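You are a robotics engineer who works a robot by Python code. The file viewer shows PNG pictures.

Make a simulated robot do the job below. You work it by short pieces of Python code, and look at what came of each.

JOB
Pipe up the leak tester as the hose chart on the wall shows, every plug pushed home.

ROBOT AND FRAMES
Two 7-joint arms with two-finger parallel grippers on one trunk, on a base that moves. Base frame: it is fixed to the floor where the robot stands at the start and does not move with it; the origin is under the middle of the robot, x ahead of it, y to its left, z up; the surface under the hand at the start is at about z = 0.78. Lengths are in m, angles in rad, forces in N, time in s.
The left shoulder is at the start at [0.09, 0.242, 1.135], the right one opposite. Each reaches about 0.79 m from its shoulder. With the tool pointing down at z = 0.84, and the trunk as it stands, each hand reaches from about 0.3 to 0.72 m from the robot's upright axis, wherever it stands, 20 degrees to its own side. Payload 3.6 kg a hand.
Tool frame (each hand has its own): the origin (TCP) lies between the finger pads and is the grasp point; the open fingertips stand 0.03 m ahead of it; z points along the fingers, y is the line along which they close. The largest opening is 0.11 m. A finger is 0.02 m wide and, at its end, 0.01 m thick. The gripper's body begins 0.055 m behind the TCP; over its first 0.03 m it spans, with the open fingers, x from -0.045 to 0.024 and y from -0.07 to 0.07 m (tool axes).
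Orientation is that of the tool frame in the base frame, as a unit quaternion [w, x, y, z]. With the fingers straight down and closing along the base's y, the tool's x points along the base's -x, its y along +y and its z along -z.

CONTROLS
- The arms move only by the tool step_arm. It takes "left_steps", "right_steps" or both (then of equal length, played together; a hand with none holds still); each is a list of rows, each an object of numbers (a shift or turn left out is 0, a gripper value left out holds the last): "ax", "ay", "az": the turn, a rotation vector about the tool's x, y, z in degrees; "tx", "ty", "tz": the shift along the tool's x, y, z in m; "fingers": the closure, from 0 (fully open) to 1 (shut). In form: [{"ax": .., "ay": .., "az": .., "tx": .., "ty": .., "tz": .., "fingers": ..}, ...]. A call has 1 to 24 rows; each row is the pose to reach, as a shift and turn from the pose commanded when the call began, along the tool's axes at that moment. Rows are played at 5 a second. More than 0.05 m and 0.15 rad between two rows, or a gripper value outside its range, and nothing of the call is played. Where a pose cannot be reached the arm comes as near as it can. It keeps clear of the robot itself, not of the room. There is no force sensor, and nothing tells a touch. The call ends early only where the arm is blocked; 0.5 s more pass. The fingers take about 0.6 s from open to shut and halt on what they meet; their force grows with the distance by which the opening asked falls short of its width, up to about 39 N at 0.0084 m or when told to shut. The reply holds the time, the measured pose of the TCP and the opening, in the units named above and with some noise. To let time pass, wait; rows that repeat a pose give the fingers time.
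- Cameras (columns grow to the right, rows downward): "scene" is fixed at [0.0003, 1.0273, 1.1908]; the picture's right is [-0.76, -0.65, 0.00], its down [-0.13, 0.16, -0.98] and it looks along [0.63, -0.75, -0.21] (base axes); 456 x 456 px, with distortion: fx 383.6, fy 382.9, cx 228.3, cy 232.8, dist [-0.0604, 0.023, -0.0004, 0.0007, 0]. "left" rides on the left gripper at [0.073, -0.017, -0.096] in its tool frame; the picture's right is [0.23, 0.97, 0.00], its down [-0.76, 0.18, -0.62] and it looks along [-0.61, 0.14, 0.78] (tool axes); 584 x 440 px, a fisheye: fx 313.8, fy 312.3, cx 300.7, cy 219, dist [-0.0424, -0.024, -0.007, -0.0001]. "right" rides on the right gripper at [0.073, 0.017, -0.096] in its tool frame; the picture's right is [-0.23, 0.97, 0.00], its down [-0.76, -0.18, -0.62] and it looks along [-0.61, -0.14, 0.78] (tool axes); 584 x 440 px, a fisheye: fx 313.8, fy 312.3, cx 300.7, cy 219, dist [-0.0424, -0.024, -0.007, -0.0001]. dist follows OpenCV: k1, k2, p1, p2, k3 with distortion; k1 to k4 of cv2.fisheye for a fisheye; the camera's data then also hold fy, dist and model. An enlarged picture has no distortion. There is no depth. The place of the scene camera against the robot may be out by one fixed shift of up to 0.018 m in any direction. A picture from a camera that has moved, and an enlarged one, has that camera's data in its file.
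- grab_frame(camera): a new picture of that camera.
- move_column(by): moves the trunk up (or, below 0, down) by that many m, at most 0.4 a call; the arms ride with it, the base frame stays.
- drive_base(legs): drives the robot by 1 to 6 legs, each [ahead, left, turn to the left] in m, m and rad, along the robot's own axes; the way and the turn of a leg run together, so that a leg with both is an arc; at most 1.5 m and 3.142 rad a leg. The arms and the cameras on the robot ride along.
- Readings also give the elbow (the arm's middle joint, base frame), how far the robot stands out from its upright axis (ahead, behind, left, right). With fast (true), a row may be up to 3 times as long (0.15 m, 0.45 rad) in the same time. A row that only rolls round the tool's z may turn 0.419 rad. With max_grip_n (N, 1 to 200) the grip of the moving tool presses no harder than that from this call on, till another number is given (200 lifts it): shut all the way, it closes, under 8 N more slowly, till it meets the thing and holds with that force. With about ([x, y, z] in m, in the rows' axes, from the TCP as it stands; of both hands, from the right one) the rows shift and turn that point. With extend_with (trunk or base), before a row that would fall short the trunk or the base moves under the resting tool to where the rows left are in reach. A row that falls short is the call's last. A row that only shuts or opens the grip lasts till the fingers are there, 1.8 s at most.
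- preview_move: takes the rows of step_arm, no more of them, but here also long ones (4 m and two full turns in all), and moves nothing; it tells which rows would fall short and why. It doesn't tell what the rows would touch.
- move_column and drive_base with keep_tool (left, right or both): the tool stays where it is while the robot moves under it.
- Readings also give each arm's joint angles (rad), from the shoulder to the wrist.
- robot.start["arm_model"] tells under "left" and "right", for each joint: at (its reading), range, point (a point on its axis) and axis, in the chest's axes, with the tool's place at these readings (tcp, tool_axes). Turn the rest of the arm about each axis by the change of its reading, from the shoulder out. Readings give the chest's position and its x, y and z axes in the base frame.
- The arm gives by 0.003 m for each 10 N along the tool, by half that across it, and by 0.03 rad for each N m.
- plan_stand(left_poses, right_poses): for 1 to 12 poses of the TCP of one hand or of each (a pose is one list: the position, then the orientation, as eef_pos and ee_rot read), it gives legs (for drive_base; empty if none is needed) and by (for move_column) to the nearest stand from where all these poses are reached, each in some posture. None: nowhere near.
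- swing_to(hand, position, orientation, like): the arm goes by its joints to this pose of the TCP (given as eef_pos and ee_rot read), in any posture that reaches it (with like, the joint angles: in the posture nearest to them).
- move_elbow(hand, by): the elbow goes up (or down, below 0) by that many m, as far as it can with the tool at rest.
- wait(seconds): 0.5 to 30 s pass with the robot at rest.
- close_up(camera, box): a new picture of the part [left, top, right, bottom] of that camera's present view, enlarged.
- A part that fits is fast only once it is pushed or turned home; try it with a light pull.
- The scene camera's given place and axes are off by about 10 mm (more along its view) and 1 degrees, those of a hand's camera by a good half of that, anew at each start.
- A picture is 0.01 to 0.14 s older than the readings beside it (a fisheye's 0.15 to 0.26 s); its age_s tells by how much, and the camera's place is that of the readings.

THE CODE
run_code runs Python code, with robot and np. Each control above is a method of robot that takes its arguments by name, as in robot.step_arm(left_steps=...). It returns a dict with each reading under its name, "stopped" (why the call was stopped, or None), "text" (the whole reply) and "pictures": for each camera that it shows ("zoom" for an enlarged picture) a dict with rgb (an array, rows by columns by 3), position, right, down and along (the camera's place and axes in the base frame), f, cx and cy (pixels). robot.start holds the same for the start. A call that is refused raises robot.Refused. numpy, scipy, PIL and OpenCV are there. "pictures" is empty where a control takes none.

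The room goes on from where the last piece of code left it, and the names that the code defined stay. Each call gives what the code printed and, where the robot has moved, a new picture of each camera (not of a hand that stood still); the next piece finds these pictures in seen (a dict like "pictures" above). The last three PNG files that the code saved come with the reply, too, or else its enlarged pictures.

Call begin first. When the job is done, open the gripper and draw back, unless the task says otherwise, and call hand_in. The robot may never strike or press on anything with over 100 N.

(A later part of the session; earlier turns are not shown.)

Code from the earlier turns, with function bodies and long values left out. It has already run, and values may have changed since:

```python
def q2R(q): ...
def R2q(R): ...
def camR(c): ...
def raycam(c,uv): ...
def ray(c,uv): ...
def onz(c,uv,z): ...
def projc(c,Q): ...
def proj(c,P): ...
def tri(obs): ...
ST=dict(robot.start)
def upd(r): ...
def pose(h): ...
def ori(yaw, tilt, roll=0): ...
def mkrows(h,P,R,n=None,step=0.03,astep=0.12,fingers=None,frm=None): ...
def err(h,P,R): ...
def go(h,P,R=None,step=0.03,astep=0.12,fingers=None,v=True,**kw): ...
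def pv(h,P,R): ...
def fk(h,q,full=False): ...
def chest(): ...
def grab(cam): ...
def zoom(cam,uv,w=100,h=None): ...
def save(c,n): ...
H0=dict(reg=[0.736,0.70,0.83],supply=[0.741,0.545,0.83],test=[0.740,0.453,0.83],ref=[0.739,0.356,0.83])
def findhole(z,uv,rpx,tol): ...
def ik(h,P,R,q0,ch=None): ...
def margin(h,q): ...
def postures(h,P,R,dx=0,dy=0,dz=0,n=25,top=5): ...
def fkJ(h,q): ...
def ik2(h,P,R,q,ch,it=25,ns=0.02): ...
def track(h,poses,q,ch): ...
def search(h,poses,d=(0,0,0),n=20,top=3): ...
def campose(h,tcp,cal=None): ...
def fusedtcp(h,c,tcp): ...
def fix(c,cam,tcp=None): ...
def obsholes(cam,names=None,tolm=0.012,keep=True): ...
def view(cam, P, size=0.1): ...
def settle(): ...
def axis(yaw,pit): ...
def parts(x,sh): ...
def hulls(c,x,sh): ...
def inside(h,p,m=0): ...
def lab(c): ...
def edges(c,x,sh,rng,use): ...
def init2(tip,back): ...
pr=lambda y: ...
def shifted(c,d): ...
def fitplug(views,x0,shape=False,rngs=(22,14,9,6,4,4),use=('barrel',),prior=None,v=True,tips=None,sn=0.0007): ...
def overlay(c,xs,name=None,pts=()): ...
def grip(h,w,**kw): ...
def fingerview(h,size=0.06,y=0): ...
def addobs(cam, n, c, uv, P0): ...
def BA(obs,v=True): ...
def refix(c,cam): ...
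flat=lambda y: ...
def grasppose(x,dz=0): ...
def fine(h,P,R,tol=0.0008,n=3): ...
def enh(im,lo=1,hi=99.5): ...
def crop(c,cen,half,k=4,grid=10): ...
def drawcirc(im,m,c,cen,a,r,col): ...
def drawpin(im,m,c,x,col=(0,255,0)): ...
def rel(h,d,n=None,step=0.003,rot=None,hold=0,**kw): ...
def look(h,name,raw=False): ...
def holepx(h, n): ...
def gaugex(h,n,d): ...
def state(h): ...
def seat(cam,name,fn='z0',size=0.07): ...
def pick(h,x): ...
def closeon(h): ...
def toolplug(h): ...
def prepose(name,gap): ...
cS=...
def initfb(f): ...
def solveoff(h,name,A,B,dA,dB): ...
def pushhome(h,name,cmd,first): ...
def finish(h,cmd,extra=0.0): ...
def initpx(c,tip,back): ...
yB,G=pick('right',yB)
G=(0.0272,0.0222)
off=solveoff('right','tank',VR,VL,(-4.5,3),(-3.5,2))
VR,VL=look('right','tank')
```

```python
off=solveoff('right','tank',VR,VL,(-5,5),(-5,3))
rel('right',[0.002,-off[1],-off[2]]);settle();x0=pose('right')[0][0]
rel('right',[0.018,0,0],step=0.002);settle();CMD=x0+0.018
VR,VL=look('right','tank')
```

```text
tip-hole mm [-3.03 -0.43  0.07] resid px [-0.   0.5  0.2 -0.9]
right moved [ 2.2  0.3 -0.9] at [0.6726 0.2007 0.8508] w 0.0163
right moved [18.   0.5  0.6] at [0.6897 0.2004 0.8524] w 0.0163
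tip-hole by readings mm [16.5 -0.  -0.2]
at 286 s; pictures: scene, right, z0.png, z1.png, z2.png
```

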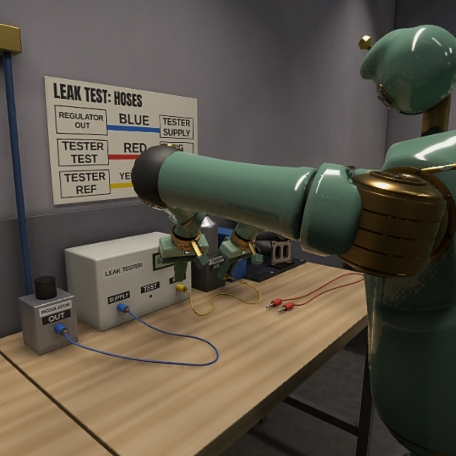

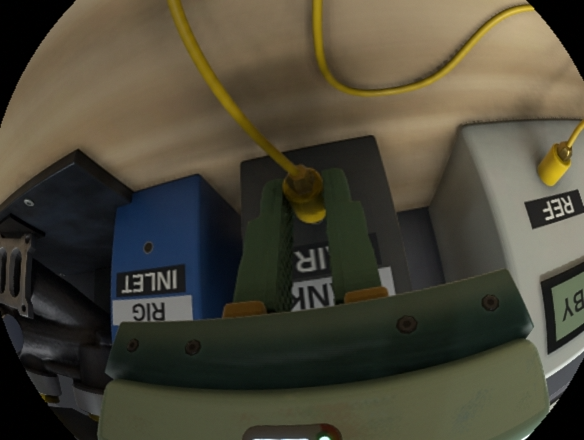

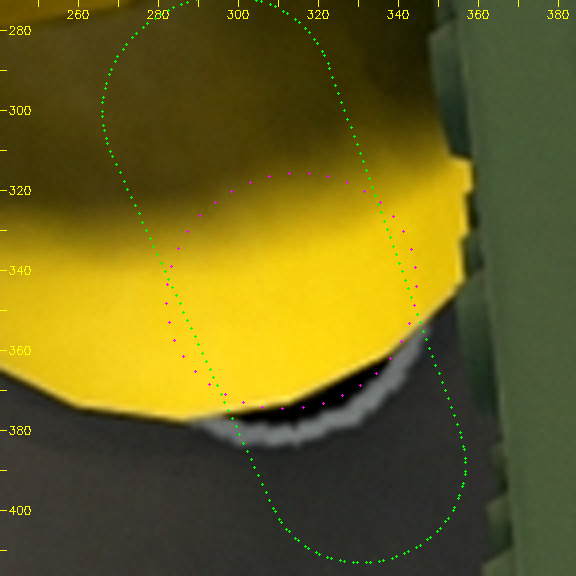

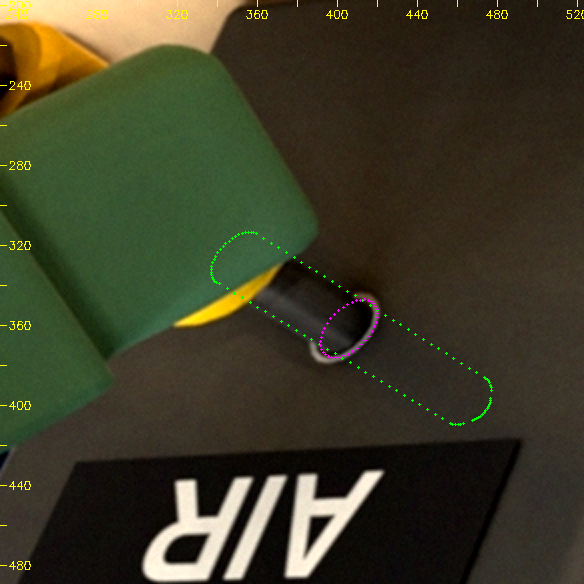

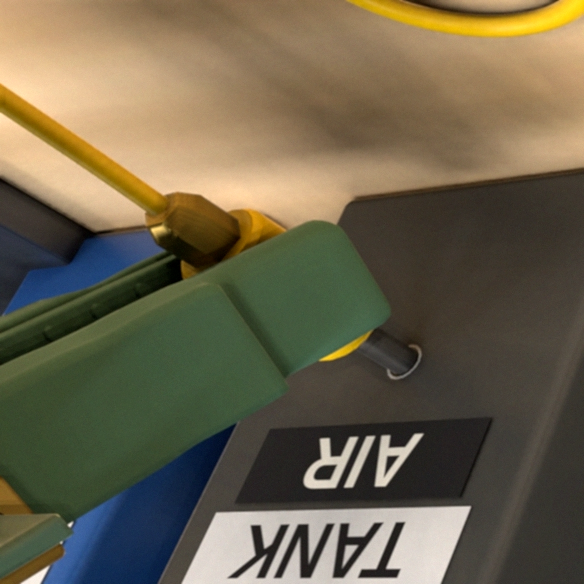

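```python
CMD=pushhome('right','tank',CMD+0.0005,0.012)
if abs(H0['tank'][0]-G[0]-pose('right')[0][0])<0.002:
    finish('right',CMD);c,x=seat('left','tank');overlay(c,[x],'z1');save(zoom('scene',(250,285),170),'z2')
else: look('right','tank')
```

```text
right moved [ 8.9 -0.6 -0.7] at [0.6986 0.1999 0.8517] w 0.0163
right moved [ 1.7 -0.3 -0.2] at [0.7004 0.1996 0.8515] w 0.0163
   lag mm 3.7 to go 2.6
right moved [2.1 0.5 0. ] at [0.7026 0.2001 0.8515] w 0.0163
   lag mm 3.5 to go 0.4
right moved [ 1.1 -0.1  1. ] at [0.7038 0.2    0.8525] w 0.0163
   lag mm 4.4 to go -0.7
right moved [0.1 0.  0.1] at [0.7039 0.2    0.8526] w 0.0163
   lag mm 6.3 to go -0.8
right moved [0.1 0.1 0. ] at [0.704  0.2001 0.8527] w 0.0163
   lag mm 8.2 to go -0.9
stalled
    [0.704  0.2001 0.8527] fk [0.7028 0.2013 0.8526] [ 0.03  0.93 -0.11] chest [0.0851 0.3693 1.12  ] [0.007, 0.3702, 0.003]
right moved [-0.4 -0.1 -0.6] at [0.7036 0.2    0.8521] w 0.0163
after light pull moved mm -0.4
    [0.7036 0.1999 0.8521] fk [0.7026 0.1998 0.8522] [-0.08  0.09 -0.14] chest [0.0878 0.3685 1.1199] [0.0071, 0.3702, 0.003]
right moved [0. 0. 0.] at [0.7036 0.1999 0.8521] w 0.0163
    [0.703  0.2005 0.8519] fk [0.7032 0.2    0.8523] [ 0.03  0.09 -0.11] chest [0.0882 0.3681 1.1198] [0.007, 0.3702, 0.003]
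right moved [-11.   -0.7  34.9] at [0.692  0.1998 0.8868] w 0.0286
front [0.73   0.2004 0.8301] yaw,pitch [2.41 2.15] +- [2.22 1.11] tip [0.7599 0.2016 0.8313]  n [83] med px 0.43 shift mm [ 0.  -0.3 -0.7]
tank gap mm 0.28
at 300 s; pictures: scene, right, z0.png, z1.png, z2.png
```

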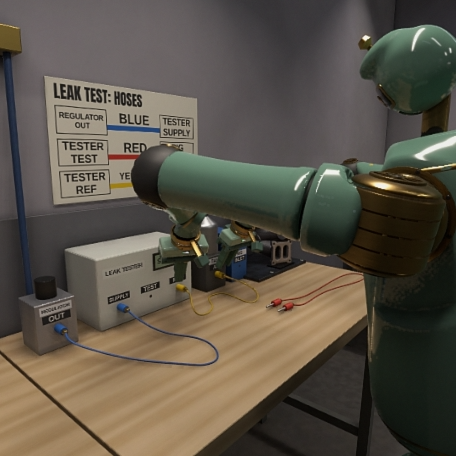

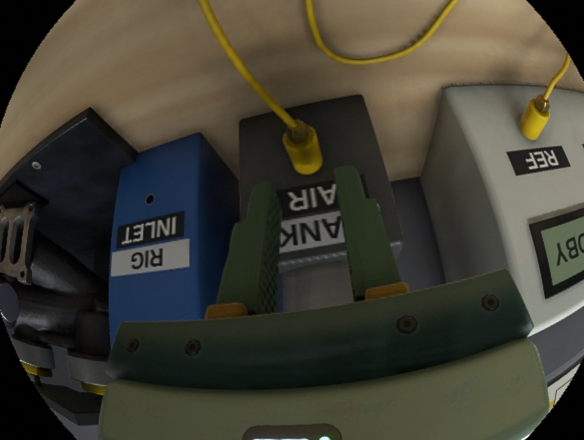

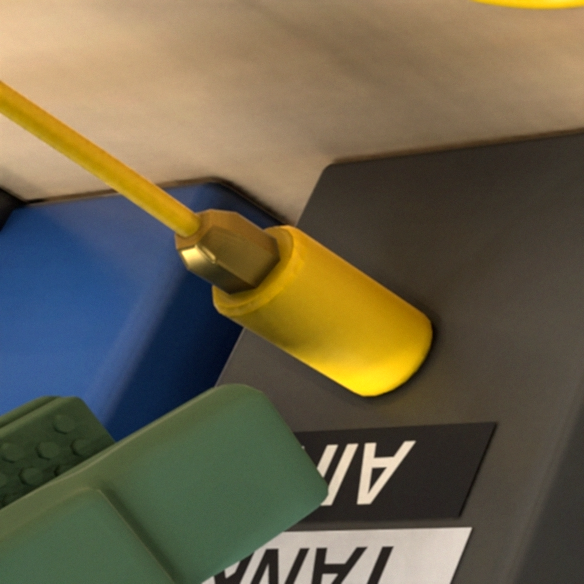

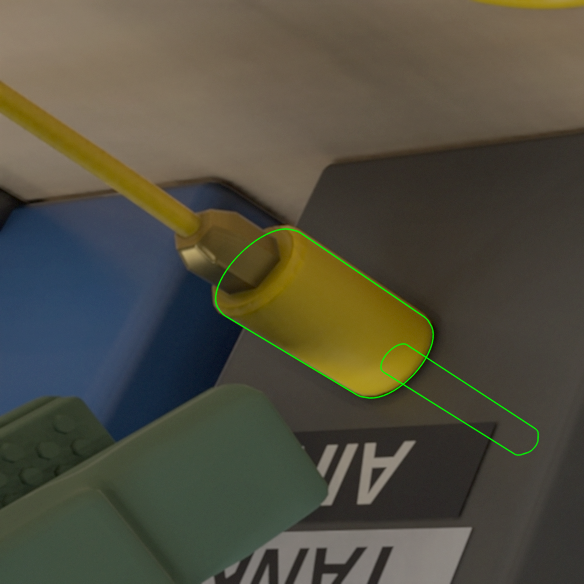

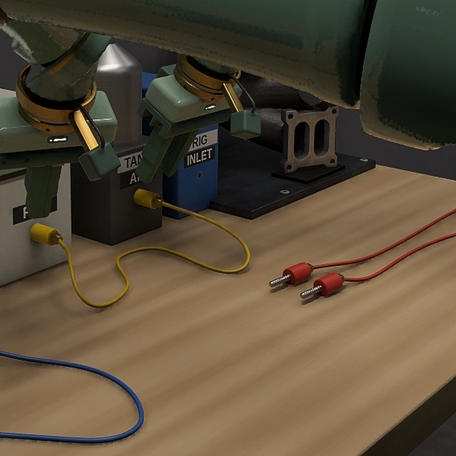

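```python
print('side table',onz(cS,[(55,282),(0,282),(8,195)],0.78))
go('left',[0.58,0.46,0.99],ori(0,25));go('right',[0.60,0.18,0.97],ori(0,28))
go('right',[0.50,0.05,1.05],ori(0,25));go('left',[0.50,0.48,1.02],ori(10,15),fingers=1-0.028/0.11)
r=upd(robot.drive_base(legs=[[0.0,-0.25,0]]));print(r['robot x, y, heading'],r['stands out'])
for P,o in [([0.527,0.18,0.81],(92,30)),([0.487,0.18,0.81],(92,30)),([0.705,0.087,0.853],(0,30)),([0.705,0.455,0.853],(0,30))]: pv('left',P,ori(*o))
```

```text
side table [[ 0.8637 -1.1308  0.78  ]
 [ 0.8358 -2.0249  0.78  ]
 [ 0.4248 -1.0572  0.78  ]]
left at [0.5801 0.4615 0.9903] err mm [-0.1 -1.5 -0.3] deg [0.06 0.18 0.25] w 0.0 q [2.286, 0.405, -2.056, 1.789, -1.981, 1.304, -2.128]
right at [0.5999 0.1809 0.9697] err mm [ 0.1 -0.9  0.3] deg [-0.22  0.35 -0.06] w 0.0286 q [2.121, 0.71, -1.941, 1.857, -2.222, 1.363, -2.3]
right at [0.5001 0.0514 1.0518] err mm [-0.1 -1.4 -1.8] deg [ 0.09 -0.29  0.14] w 0.0286 q [2.463, 1.206, -1.976, 2.136, -2.086, 1.649, -2.724]
left at [0.4999 0.4791 1.0196] err mm [0.1 0.9 0.4] deg [ 0.04  0.12 -0.07] w 0.0279 q [2.4, 0.487, -2.002, 1.97, -1.817, 1.499, -2.023]
[0.0112, 0.1206, -0.003] [0.52, 0.282, 0.435, 0.593]
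every row is in reach
every row is in reach
every row is in reach
every row is in reach
at 308 s; pictures: scene, right, left
```

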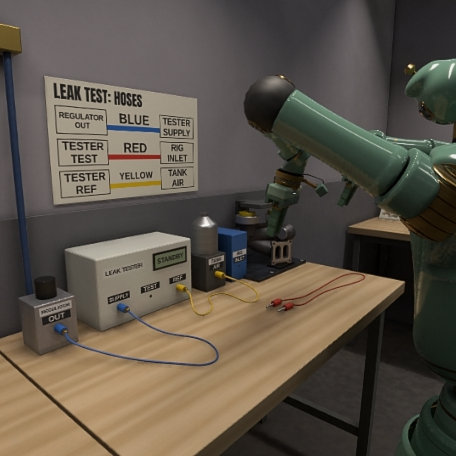

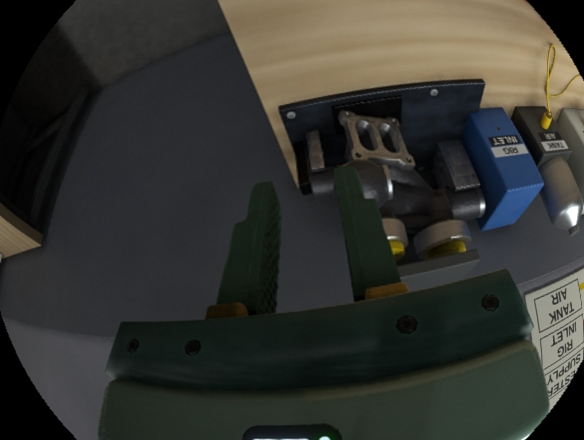

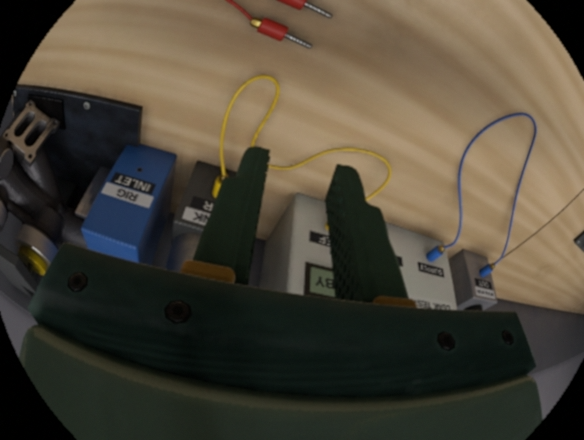

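```python
cL=fix(seen['left'],'left');rA=initpx(cL,(310,45),(251,21));print(rA)
go('left',[0.50,0.20,0.90],ori(10,5));settle()
V1=view('left',rA[:3]-[0.02,0,0],0.12);rA=fitplug([V1],rA,prior=flat,rngs=(30,22,14,9,6,4));overlay(V1,[rA],'z0')
P,R=grasppose(rA,0.07);go('left',P,R);settle()
V2=view('left',rA[:3],0.12);rA=fitplug([V1,V2],rA,prior=flat);overlay(V2,[rA],'z1');
```

```text
[0.5153 0.2051 0.7887 1.5114 0.    ]
left at [0.5007 0.199  0.9009] err mm [-0.7  1.  -0.9] deg [-0.12 -0.06 -0.23] w 0.0279 q [2.105, 0.368, -2.049, 1.829, -1.836, 1.37, -1.967]
front [0.517  0.205  0.7887] yaw,pitch [83.91 -0.01] +- [0.59 0.29] tip [0.5202 0.2348 0.7887]  n [46] med px 0.05 shift mm [-0.  0.  0.]
left at [0.514  0.1795 0.8809] err mm [ 0.1 -1.8  0.8] deg [-0.06  0.04  0.05] w 0.0279 q [2.061, -0.059, -2.178, 1.44, -1.923, 1.834, -0.904]
front [0.5169 0.2057 0.7886] yaw,pitch [83.88  0.02] +- [0.39 0.28] tip [0.5201 0.2356 0.7886]  n [46, 46] med px 0.47 shift mm [-0.2  0.7  0.   0.2 -0.7  0.4]
at 313 s; pictures: scene, left, z0.png, z1.png
```

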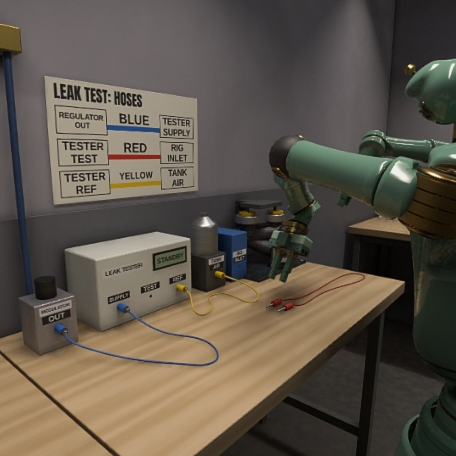

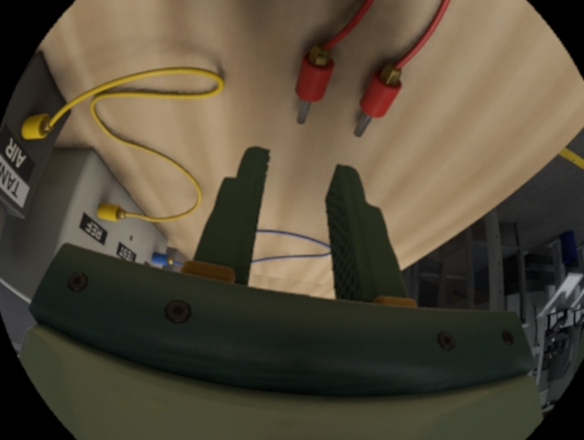

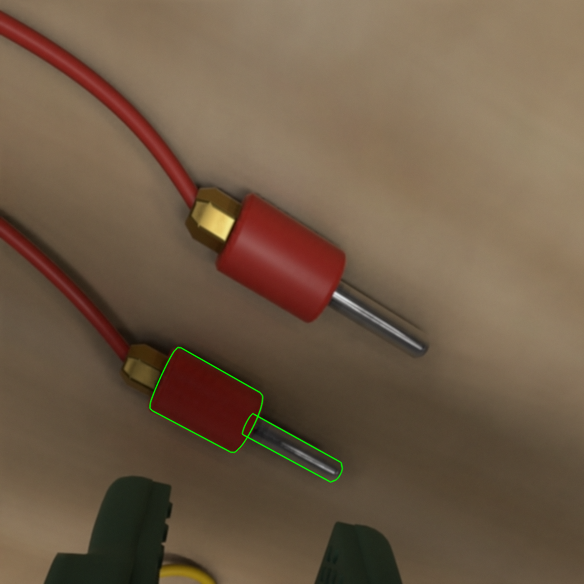

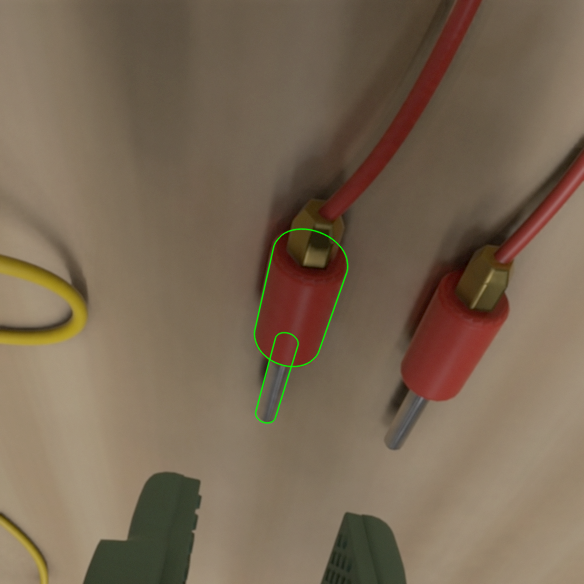

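```python
rB=fitplug([V1,V2],initpx(V1,(424,350),(192,203)),prior=flat)
BACK=0.027
rA,G=pick('left',rA);closeon('left')
if 0.014<ST['left_width']<0.019:
    p,R=pose('left');go('left',p+[0,-0.005,0.07],R,step=0.012)
    go('left',[0.58,0.087,0.885],ori(0,30),step=0.015,astep=0.08);settle()
    save(zoom('scene',(290,285),170),'z2')
```

```text
front [0.4771 0.2093 0.7886] yaw,pitch [84.85  0.03] +- [0.35 0.28] tip [0.4798 0.2392 0.7886]  n [52, 46] med px 0.45 shift mm [-0.2  0.3  0.8  0.2 -0.3 -0.2]
left at [0.5137 0.1791 0.8336] err mm [ 0.3 -0.2  0.1] deg [-0.22 -0.07 -0.18] w 0.0279 q [1.955, -0.087, -2.217, 1.384, -1.958, 1.775, -0.852]
front [0.5166 0.2072 0.7886] yaw,pitch [84.5   0.04] +- [0.2  0.28] tip [0.5195 0.237  0.7887]  n [73] med px 0.04 shift mm [ 0.  -0.   0.3]
left at [0.5142 0.179  0.8175] err mm [-0.2  1.3  0.2] deg [-0.22 -0.07  0.44] w 0.0279 q [1.916, -0.096, -2.231, 1.356, -1.972, 1.754, -0.841]
left at [0.5143 0.1805 0.8114] err mm [-0.3 -0.2  0.3] deg [0.23 0.27 0.03] w 0.0279 q [1.902, -0.089, -2.232, 1.358, -1.979, 1.74, -0.822]
front [0.5169 0.2057 0.7887] yaw,pitch [84.39  0.04] +- [0.21 0.28] tip [0.5198 0.2355 0.7888]  n [68] med px 0.37 shift mm [-0.   0.  -0.2]
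front ahead of TCP 0.02554989658093602 side -2.8358595818051108e-05 below 0.022360744530781185
width 0.0165
left at [0.5143 0.1759 0.8813] err mm [ 0.2 -0.8  0. ] deg [-0.08 -0.03 -0.18] w 0.0165 q [2.063, -0.066, -2.18, 1.431, -1.909, 1.829, -0.892]
left at [0.5804 0.0861 0.8861] err mm [-0.4  0.9 -1.1] deg [ 0.06 -0.2  -0.22] w 0.0165 q [2.087, -0.031, -2.155, 1.538, -2.133, 1.176, -1.752]
at 326 s; pictures: scene, left, z0.png, z1.png, z2.png
```

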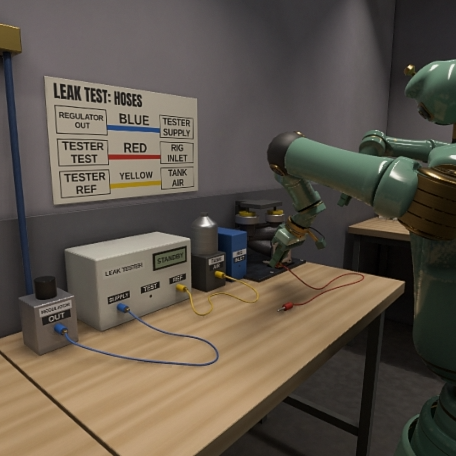

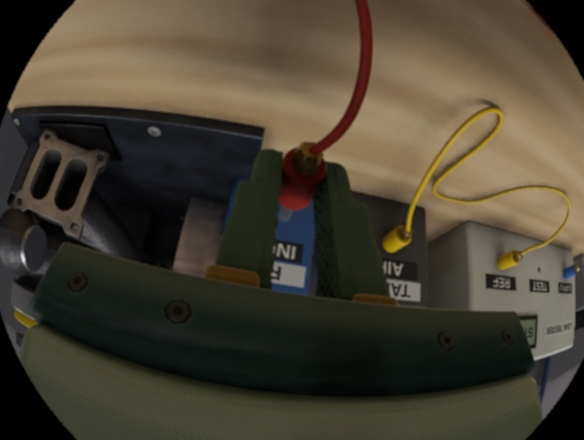

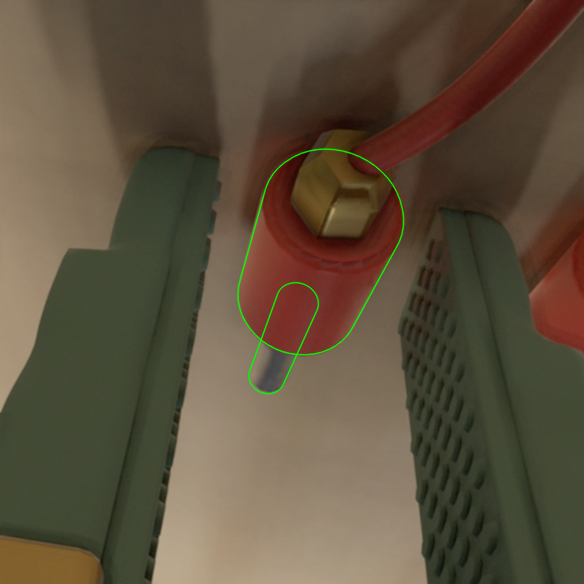

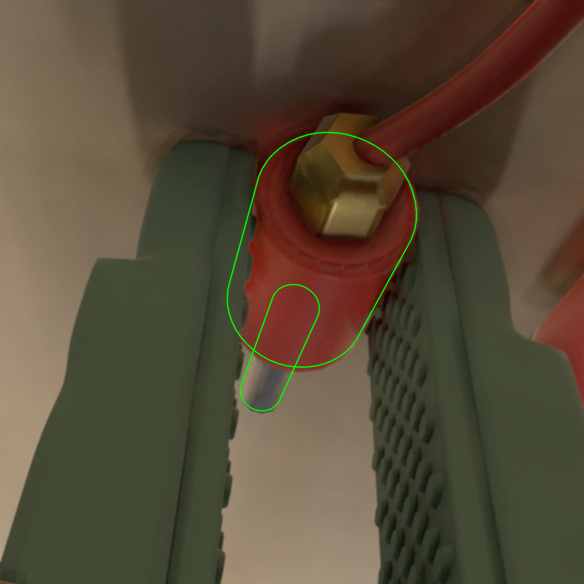

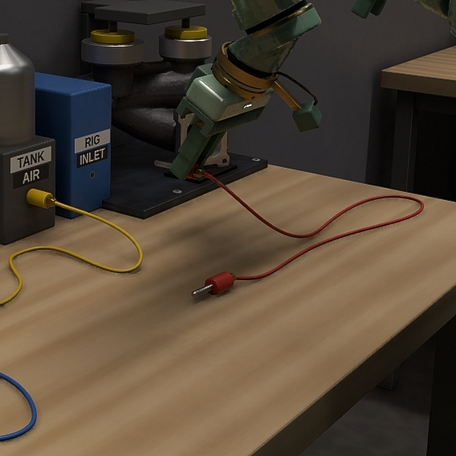

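```python
G=(0.0258,0.0222)
go('left',[0.63,0.087,0.86],ori(0,30),step=0.012)
go('left',prepose('rig',0.015),ori(0,30),step=0.012)
go('right',[0.54,-0.15,0.97],ori(15,30),fingers=1)
pv('right',[0.595,-0.115,0.90],ori(28,30))
go('right',[0.595,-0.115,0.90],ori(28,30));settle()
VL,VR=look('left','rig')
```

```text
left at [0.63   0.0879 0.8595] err mm [ 0.  -0.9  0.5] deg [-0.05  0.38 -0.25] w 0.0165 q [1.972, -0.073, -2.178, 1.288, -2.094, 1.101, -1.89]
left at [0.6572 0.0859 0.8518] err mm [2.3 0.7 0.4] deg [-0.03  0.13  0.11] w 0.0165 q [1.906, -0.108, -2.169, 1.105, -2.028, 1.073, -2.037]
right at [ 0.5385 -0.1499  0.9692] err mm [ 1.5 -0.1  0.8] deg [-0.14  0.04 -0.04] w 0.0 q [2.183, 1.121, -1.977, 2.119, -2.164, 1.243, -2.674]
every row is in reach
right at [ 0.5943 -0.115   0.9024] err mm [ 0.7  0.  -2.4] deg [0.13 0.14 0.12] w 0.0 q [2.021, 0.925, -2.016, 1.857, -2.035, 0.948, -2.848]
tip-hole by readings mm [-16.8  -0.6  -0.5]
at 331 s; pictures: scene, right, left, z0.png, z1.png, z2.png
```

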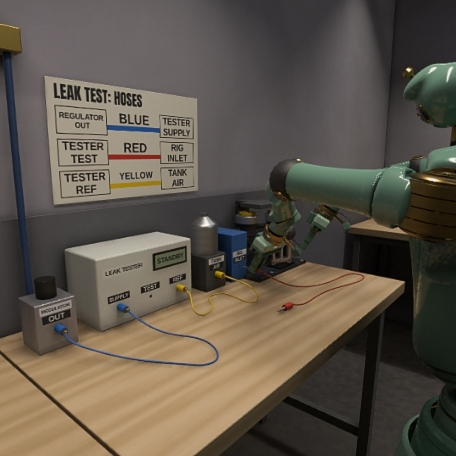

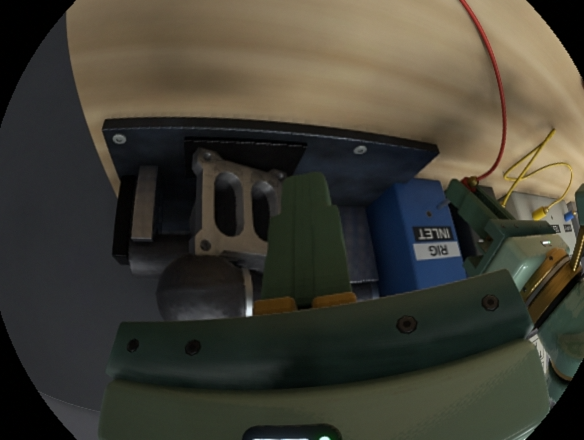

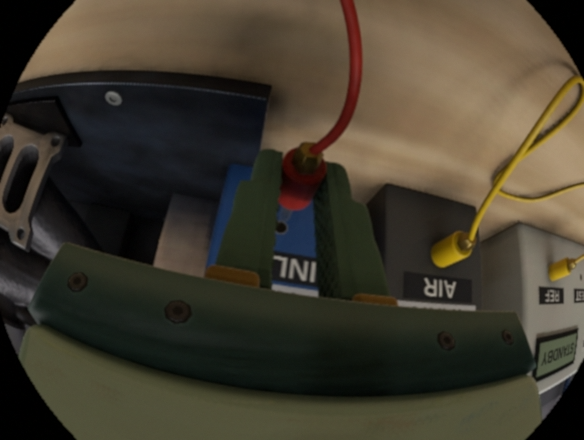

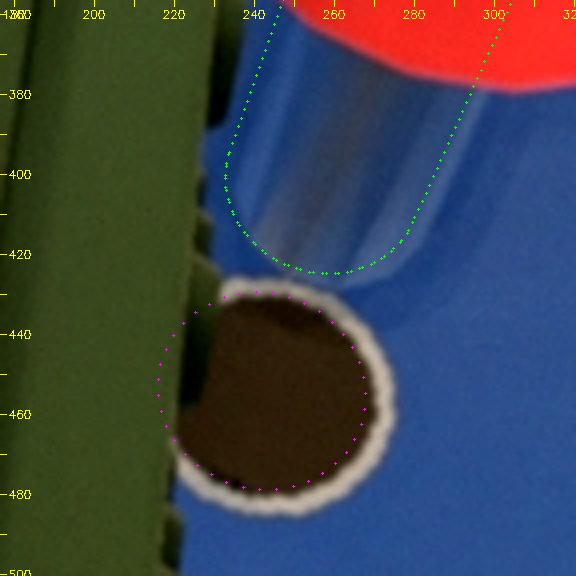

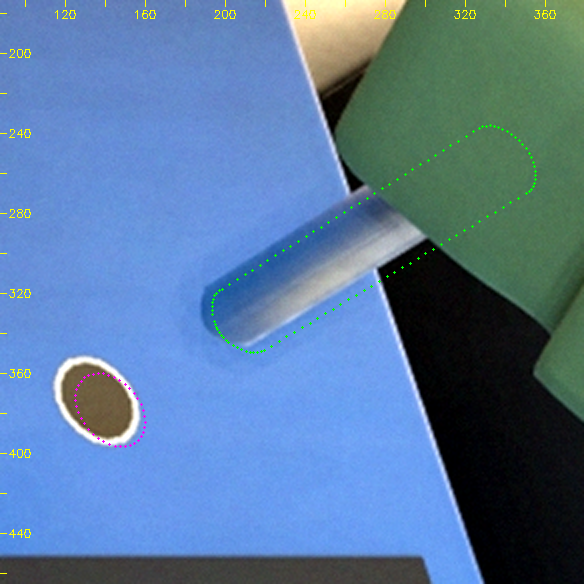

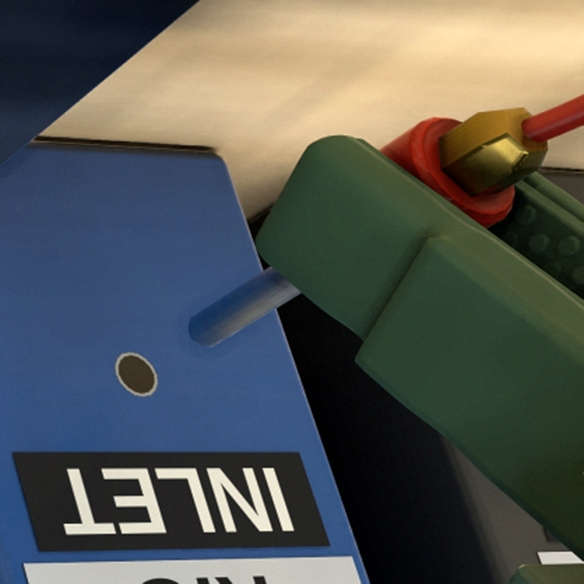

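```python
off=solveoff('left','rig',VL,VR,(1,1.5),(2,1))
rel('left',[-off[0]-0.003,-off[1],-off[2]]);settle()
VL,VR=look('left','rig')
```

```text
tip-hole mm [-17.01  -0.48  -0.21] resid px [-0.   0.  -0.  -0.1]
left moved [15.2  0.3  0. ] at [0.6729 0.0864 0.8516] w 0.0165
tip-hole by readings mm [-1.5 -0.3 -0.5]
at 334 s; pictures: scene, left, z0.png, z1.png, z2.png
```

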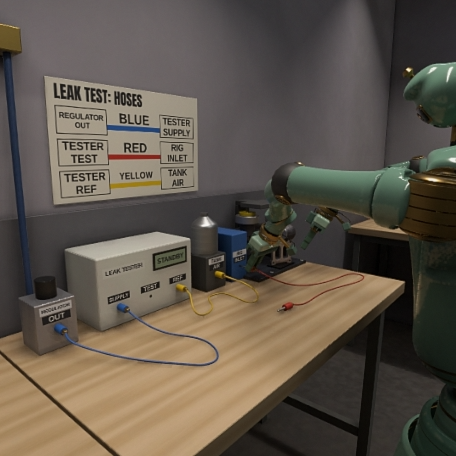

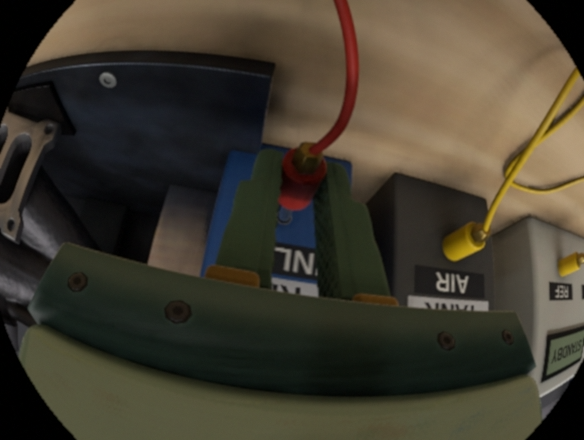

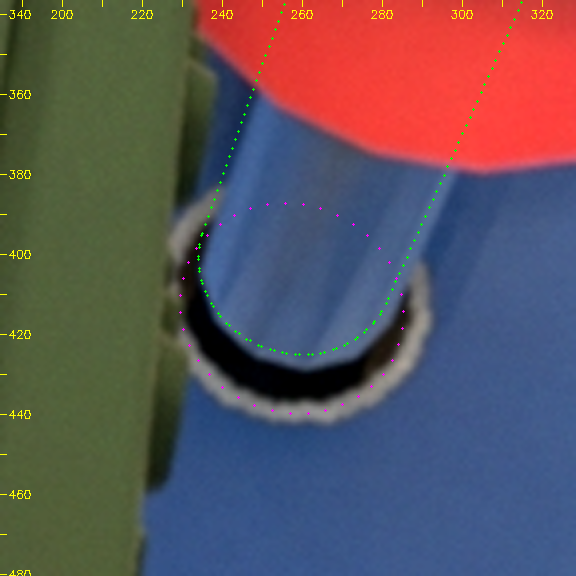

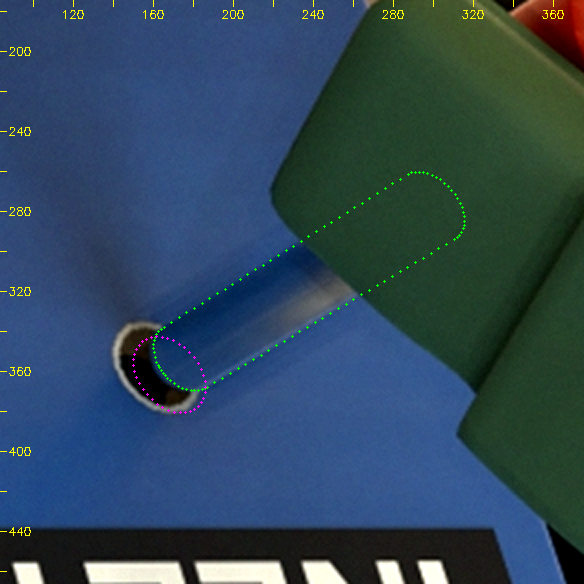

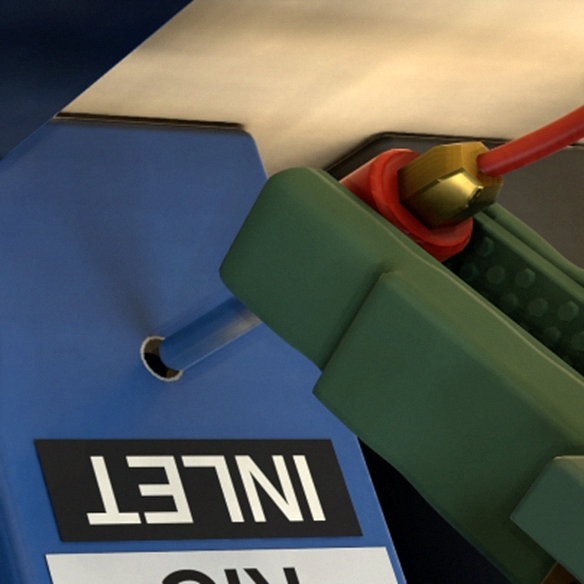

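```python
off=solveoff('left','rig',VL,VR,(1,6),(6,3))
x0=0.6722
rel('left',[0.002,-off[1],-off[2]]);rel('left',[0.017,0,0],step=0.002);settle();CMD=x0+0.019
VL,VR=look('left','rig')
```

```text
tip-hole mm [-2.39 -0.16  0.61] resid px [ 0.1 -0.5  0.   0.7]
left moved [ 2.8  0.  -0.3] at [0.6758 0.0864 0.8513] w 0.0165
left moved [15.2 -0.5  0.3] at [0.691  0.0859 0.8516] w 0.0165
tip-hole by readings mm [16.4 -0.7 -0.7]
at 337 s; pictures: scene, left, z0.png, z1.png, z2.png
```

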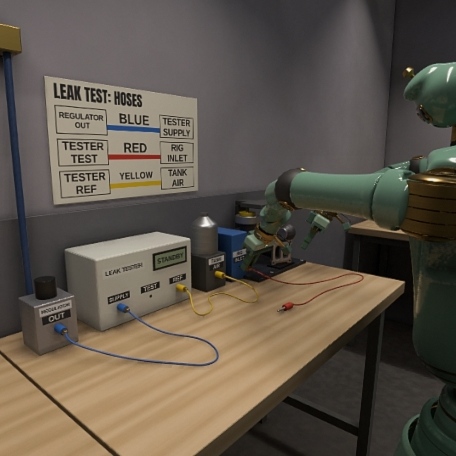

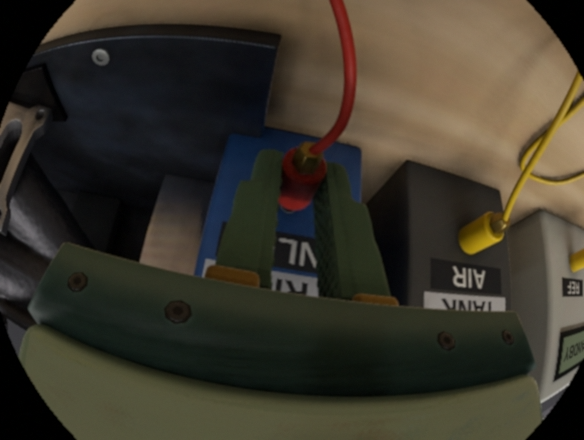

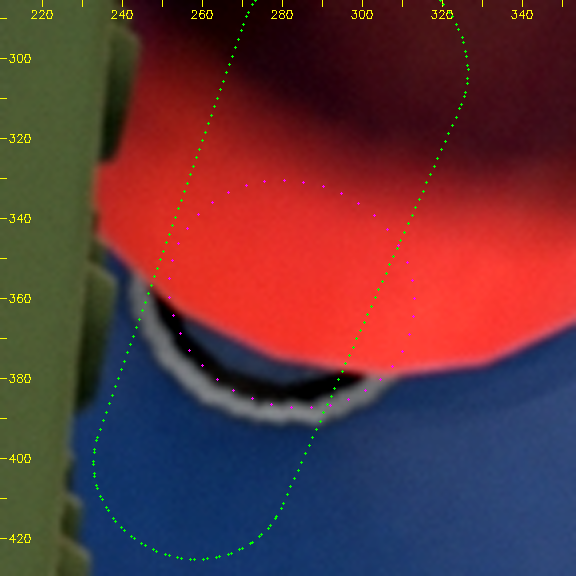

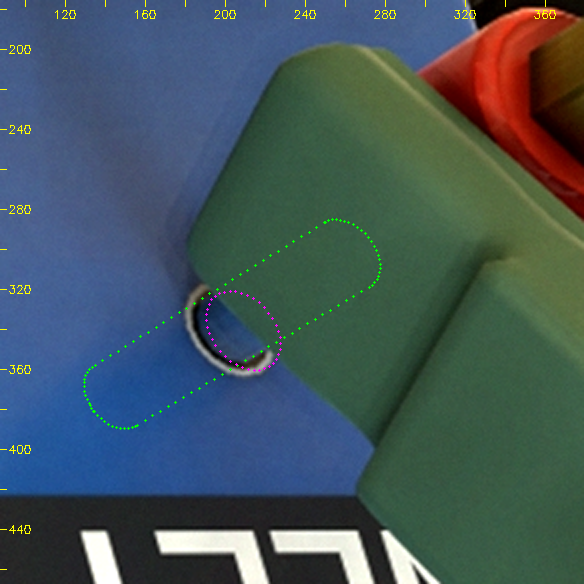

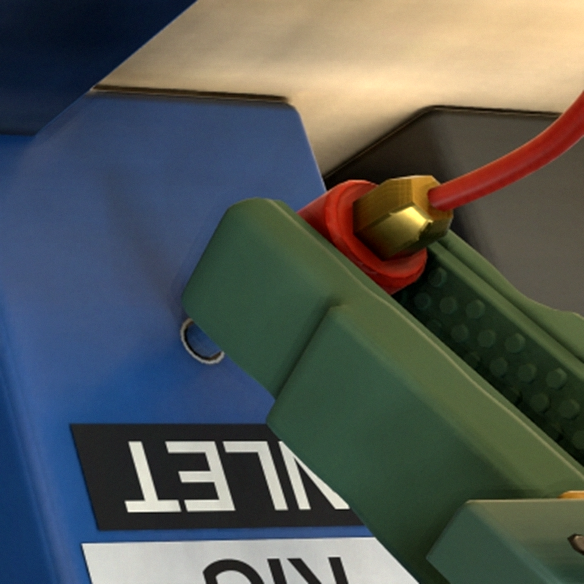

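```python
CMD=pushhome('left','rig',0.692,0.012)
if abs(H0['rig'][0]-G[0]-pose('left')[0][0])<0.002:
    finish('left',CMD);c,x=seat('right','rig');overlay(c,[x],'z1');save(zoom('scene',(290,285),170),'z2')
else: look('left','rig')
```

```text
left moved [9.4 0.5 0.6] at [0.7004 0.0864 0.8522] w 0.0165
left moved [ 2.1 -0.5  1. ] at [0.7026 0.0859 0.8531] w 0.0165
   lag mm 3.4 to go 1.9
left moved [ 1.6 -0.2 -2.2] at [0.7042 0.0857 0.8509] w 0.0165
   lag mm 3.8 to go 0.3
left moved [1.9 0.8 0.9] at [0.7061 0.0865 0.8518] w 0.0165
   lag mm 3.9 to go -1.6
left moved [0.  0.  0.1] at [0.7061 0.0865 0.8519] w 0.0165
   lag mm 5.8 to go -1.7
left moved [0.  0.  0.1] at [0.7062 0.0864 0.852 ] w 0.0165
   lag mm 7.7 to go -1.8
stalled
    [0.7063 0.0864 0.8521] fk [0.7039 0.086  0.8532] [0.16 1.04 0.28] chest [0.0857 0.1212 1.1156] [0.0111, 0.121, -0.003]
left moved [-0.4  0.2 -0.7] at [0.7059 0.0866 0.8514] w 0.0165
after light pull moved mm -0.5
    [0.7058 0.0866 0.8513] fk [0.7052 0.0864 0.852 ] [ 0.   -0.02  0.  ] chest [0.0902 0.1208 1.1153] [0.0112, 0.121, -0.003]
left moved [0. 0. 0.] at [0.7058 0.0866 0.8513] w 0.0165
    [0.7054 0.087  0.8517] fk [0.7058 0.0861 0.8515] [ 0.   -0.02  0.  ] chest [0.0903 0.1206 1.1153] [0.0112, 0.121, -0.003]
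left moved [-11.   -0.3  33.5] at [0.6944 0.0867 0.8852] w 0.0282
front [0.7297 0.0865 0.8301] yaw,pitch [-1.62  1.56] +- [2.16 1.07] tip [0.7597 0.0856 0.8309]  n [80] med px 0.48 shift mm [ 0.   1.8 -1.2]
rig gap mm 0.65
at 351 s; pictures: scene, left, z0.png, z1.png, z2.png
```

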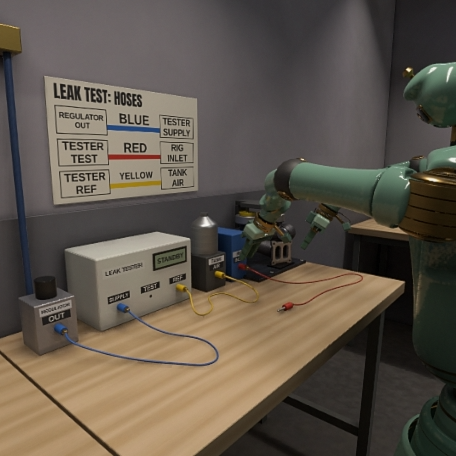

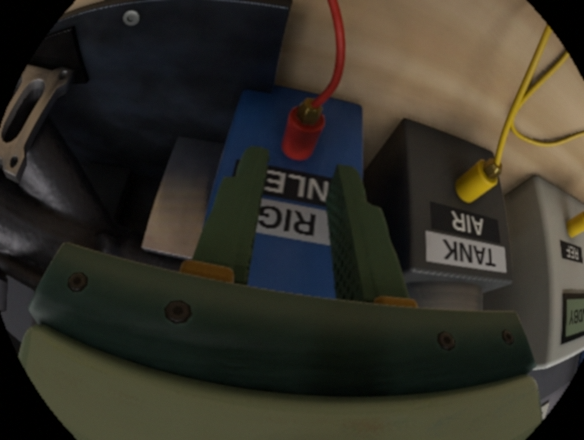

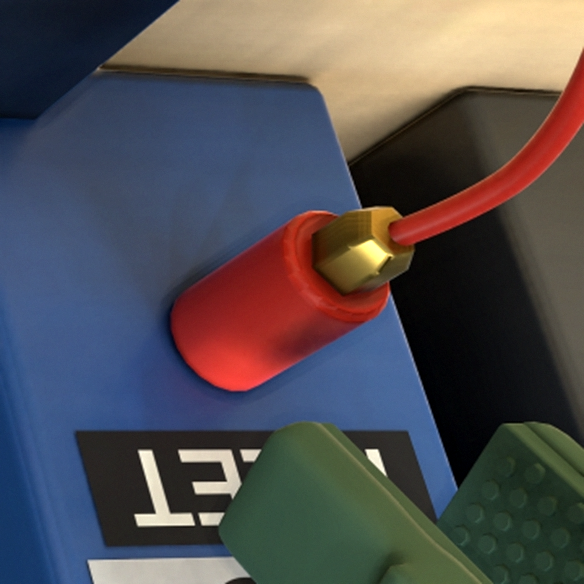

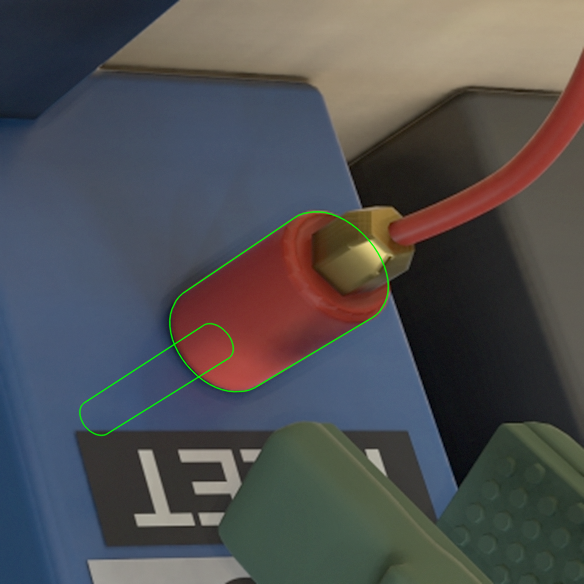

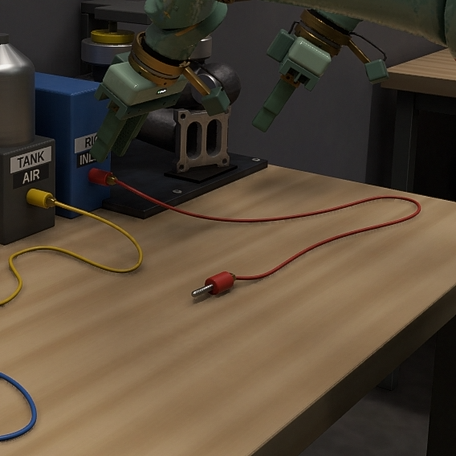

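```python
go('right',[0.50,-0.20,1.02],ori(5,28))
go('left',[0.62,0.10,0.92],ori(0,30))
P,R=grasppose(rB,0.07);go('left',P,R);settle()
V1=view('left',rB[:3],0.12);rB=fitplug([V1],rB,prior=flat);overlay(V1,[rB],'z0');
```

```text
right at [ 0.4987 -0.1999  1.0185] err mm [ 1.3 -0.1  1.5] deg [-0.03  0.04 -0.09] w 0.0 q [2.414, 1.286, -1.997, 2.208, -2.136, 1.515, -2.74]
left at [0.6202 0.0991 0.9221] err mm [-0.2  0.9 -2.1] deg [-0.11  0.13 -0.03] w 0.0282 q [2.136, 0.005, -2.129, 1.429, -2.016, 1.171, -1.946]
left at [0.4736 0.1838 0.882 ] err mm [ 1.1 -1.4 -0.3] deg [ 0.04 -0.35  0.22] w 0.0282 q [2.128, -0.026, -2.168, 1.635, -1.874, 1.803, -0.747]
front [0.4784 0.2109 0.7886] yaw,pitch [83.9   0.03] +- [0.5  0.29] tip [0.4816 0.2408 0.7886]  n [46] med px 0.48 shift mm [-0.  -0.   0.7]
at 357 s; pictures: scene, right, left, z0.png
```

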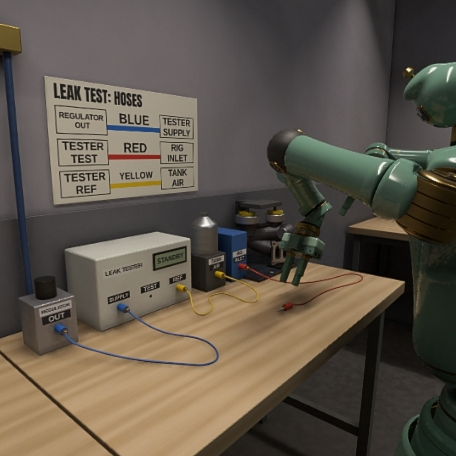

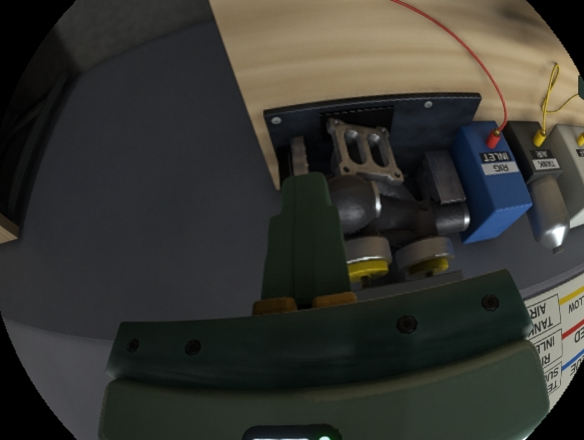

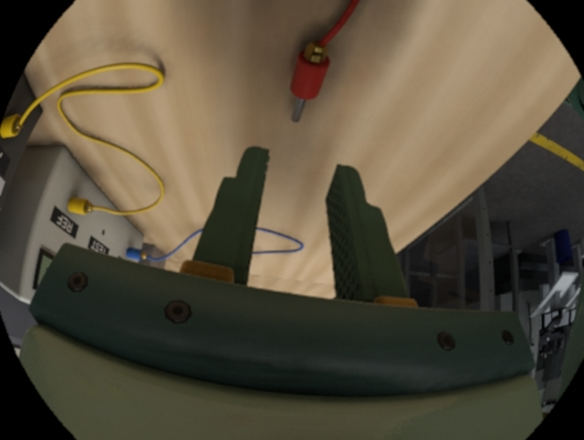

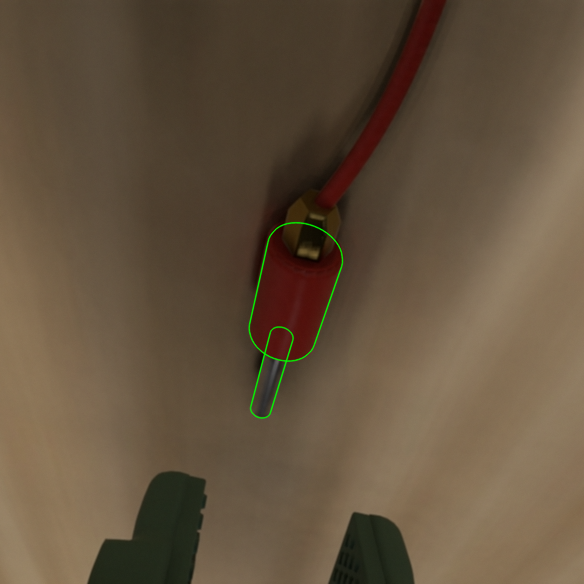

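```python
BACK=0.0275
rB,G=pick('left',rB);closeon('left')
if 0.014<ST['left_width']<0.019:
    p,R=pose('left');go('left',p+[0,0,0.05],R,step=0.012)
    go('left',[0.46,0.36,0.865],ori(75,30),step=0.015,astep=0.08)
    go('left',[0.50,0.47,0.87],ori(35,30),step=0.015,astep=0.08)
    go('left',[0.60,0.46,0.865],ori(0,30),step=0.012,astep=0.08);settle()
    save(zoom('scene',(270,295),190),'z2')
```

```text
left at [0.4755 0.1831 0.8328] err mm [-0.   0.5  0.9] deg [-0.04  0.1  -0.2 ] w 0.0282 q [2.021, -0.059, -2.218, 1.585, -1.929, 1.735, -0.691]
front [0.4779 0.2091 0.7887] yaw,pitch [84.17  0.02] +- [0.2  0.28] tip [0.481  0.239  0.7887]  n [75] med px 0.46 shift mm [0.  0.  0.1]
left at [0.4754 0.1806 0.8182] err mm [-0.3  1.2 -0.5] deg [-0.04  0.03 -0.29] w 0.0282 q [1.974, -0.061, -2.213, 1.559, -1.965, 1.745, -0.684]
left at [0.4759 0.1818 0.8119] err mm [-0.8 -0.  -0.2] deg [ 0.04 -0.02  0.2 ] w 0.0282 q [1.962, -0.065, -2.22, 1.553, -1.974, 1.733, -0.682]
front [0.4783 0.2085 0.7888] yaw,pitch [84.27 -0.01] +- [0.21 0.28] tip [0.4813 0.2383 0.7888]  n [68] med px 0.43 shift mm [-0.   0.  -0.4]
front ahead of TCP 0.02651498427495253 side 0.00019888592485006545 below 0.02256736249301272
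width 0.0161
left at [0.4748 0.1815 0.8621] err mm [0.6 0.5 0.5] deg [0. 0. 0.] w 0.0164 q [2.08, -0.035, -2.173, 1.616, -1.918, 1.792, -0.733]
left at [0.4609 0.3607 0.8633] err mm [-0.9 -0.7  1.7] deg [-0.02 -0.01 -0.19] w 0.0164 q [2.255, 0.449, -2.416, 2.103, -2.142, 1.588, -0.766]
left at [0.5007 0.4693 0.8719] err mm [-0.7  0.7 -1.9] deg [0.05 0.01 0.2 ] w 0.0164 q [2.388, 0.976, -2.58, 2.196, -2.536, 1.314, -1.546]
left at [0.6008 0.4615 0.8637] err mm [-0.8 -1.5  1.3] deg [ 0.17 -0.2  -0.19] w 0.0164 q [2.281, 0.908, -2.52, 1.815, -2.14, 0.752, -2.225]
at 373 s; pictures: scene, left, z0.png, z1.png, z2.png
```

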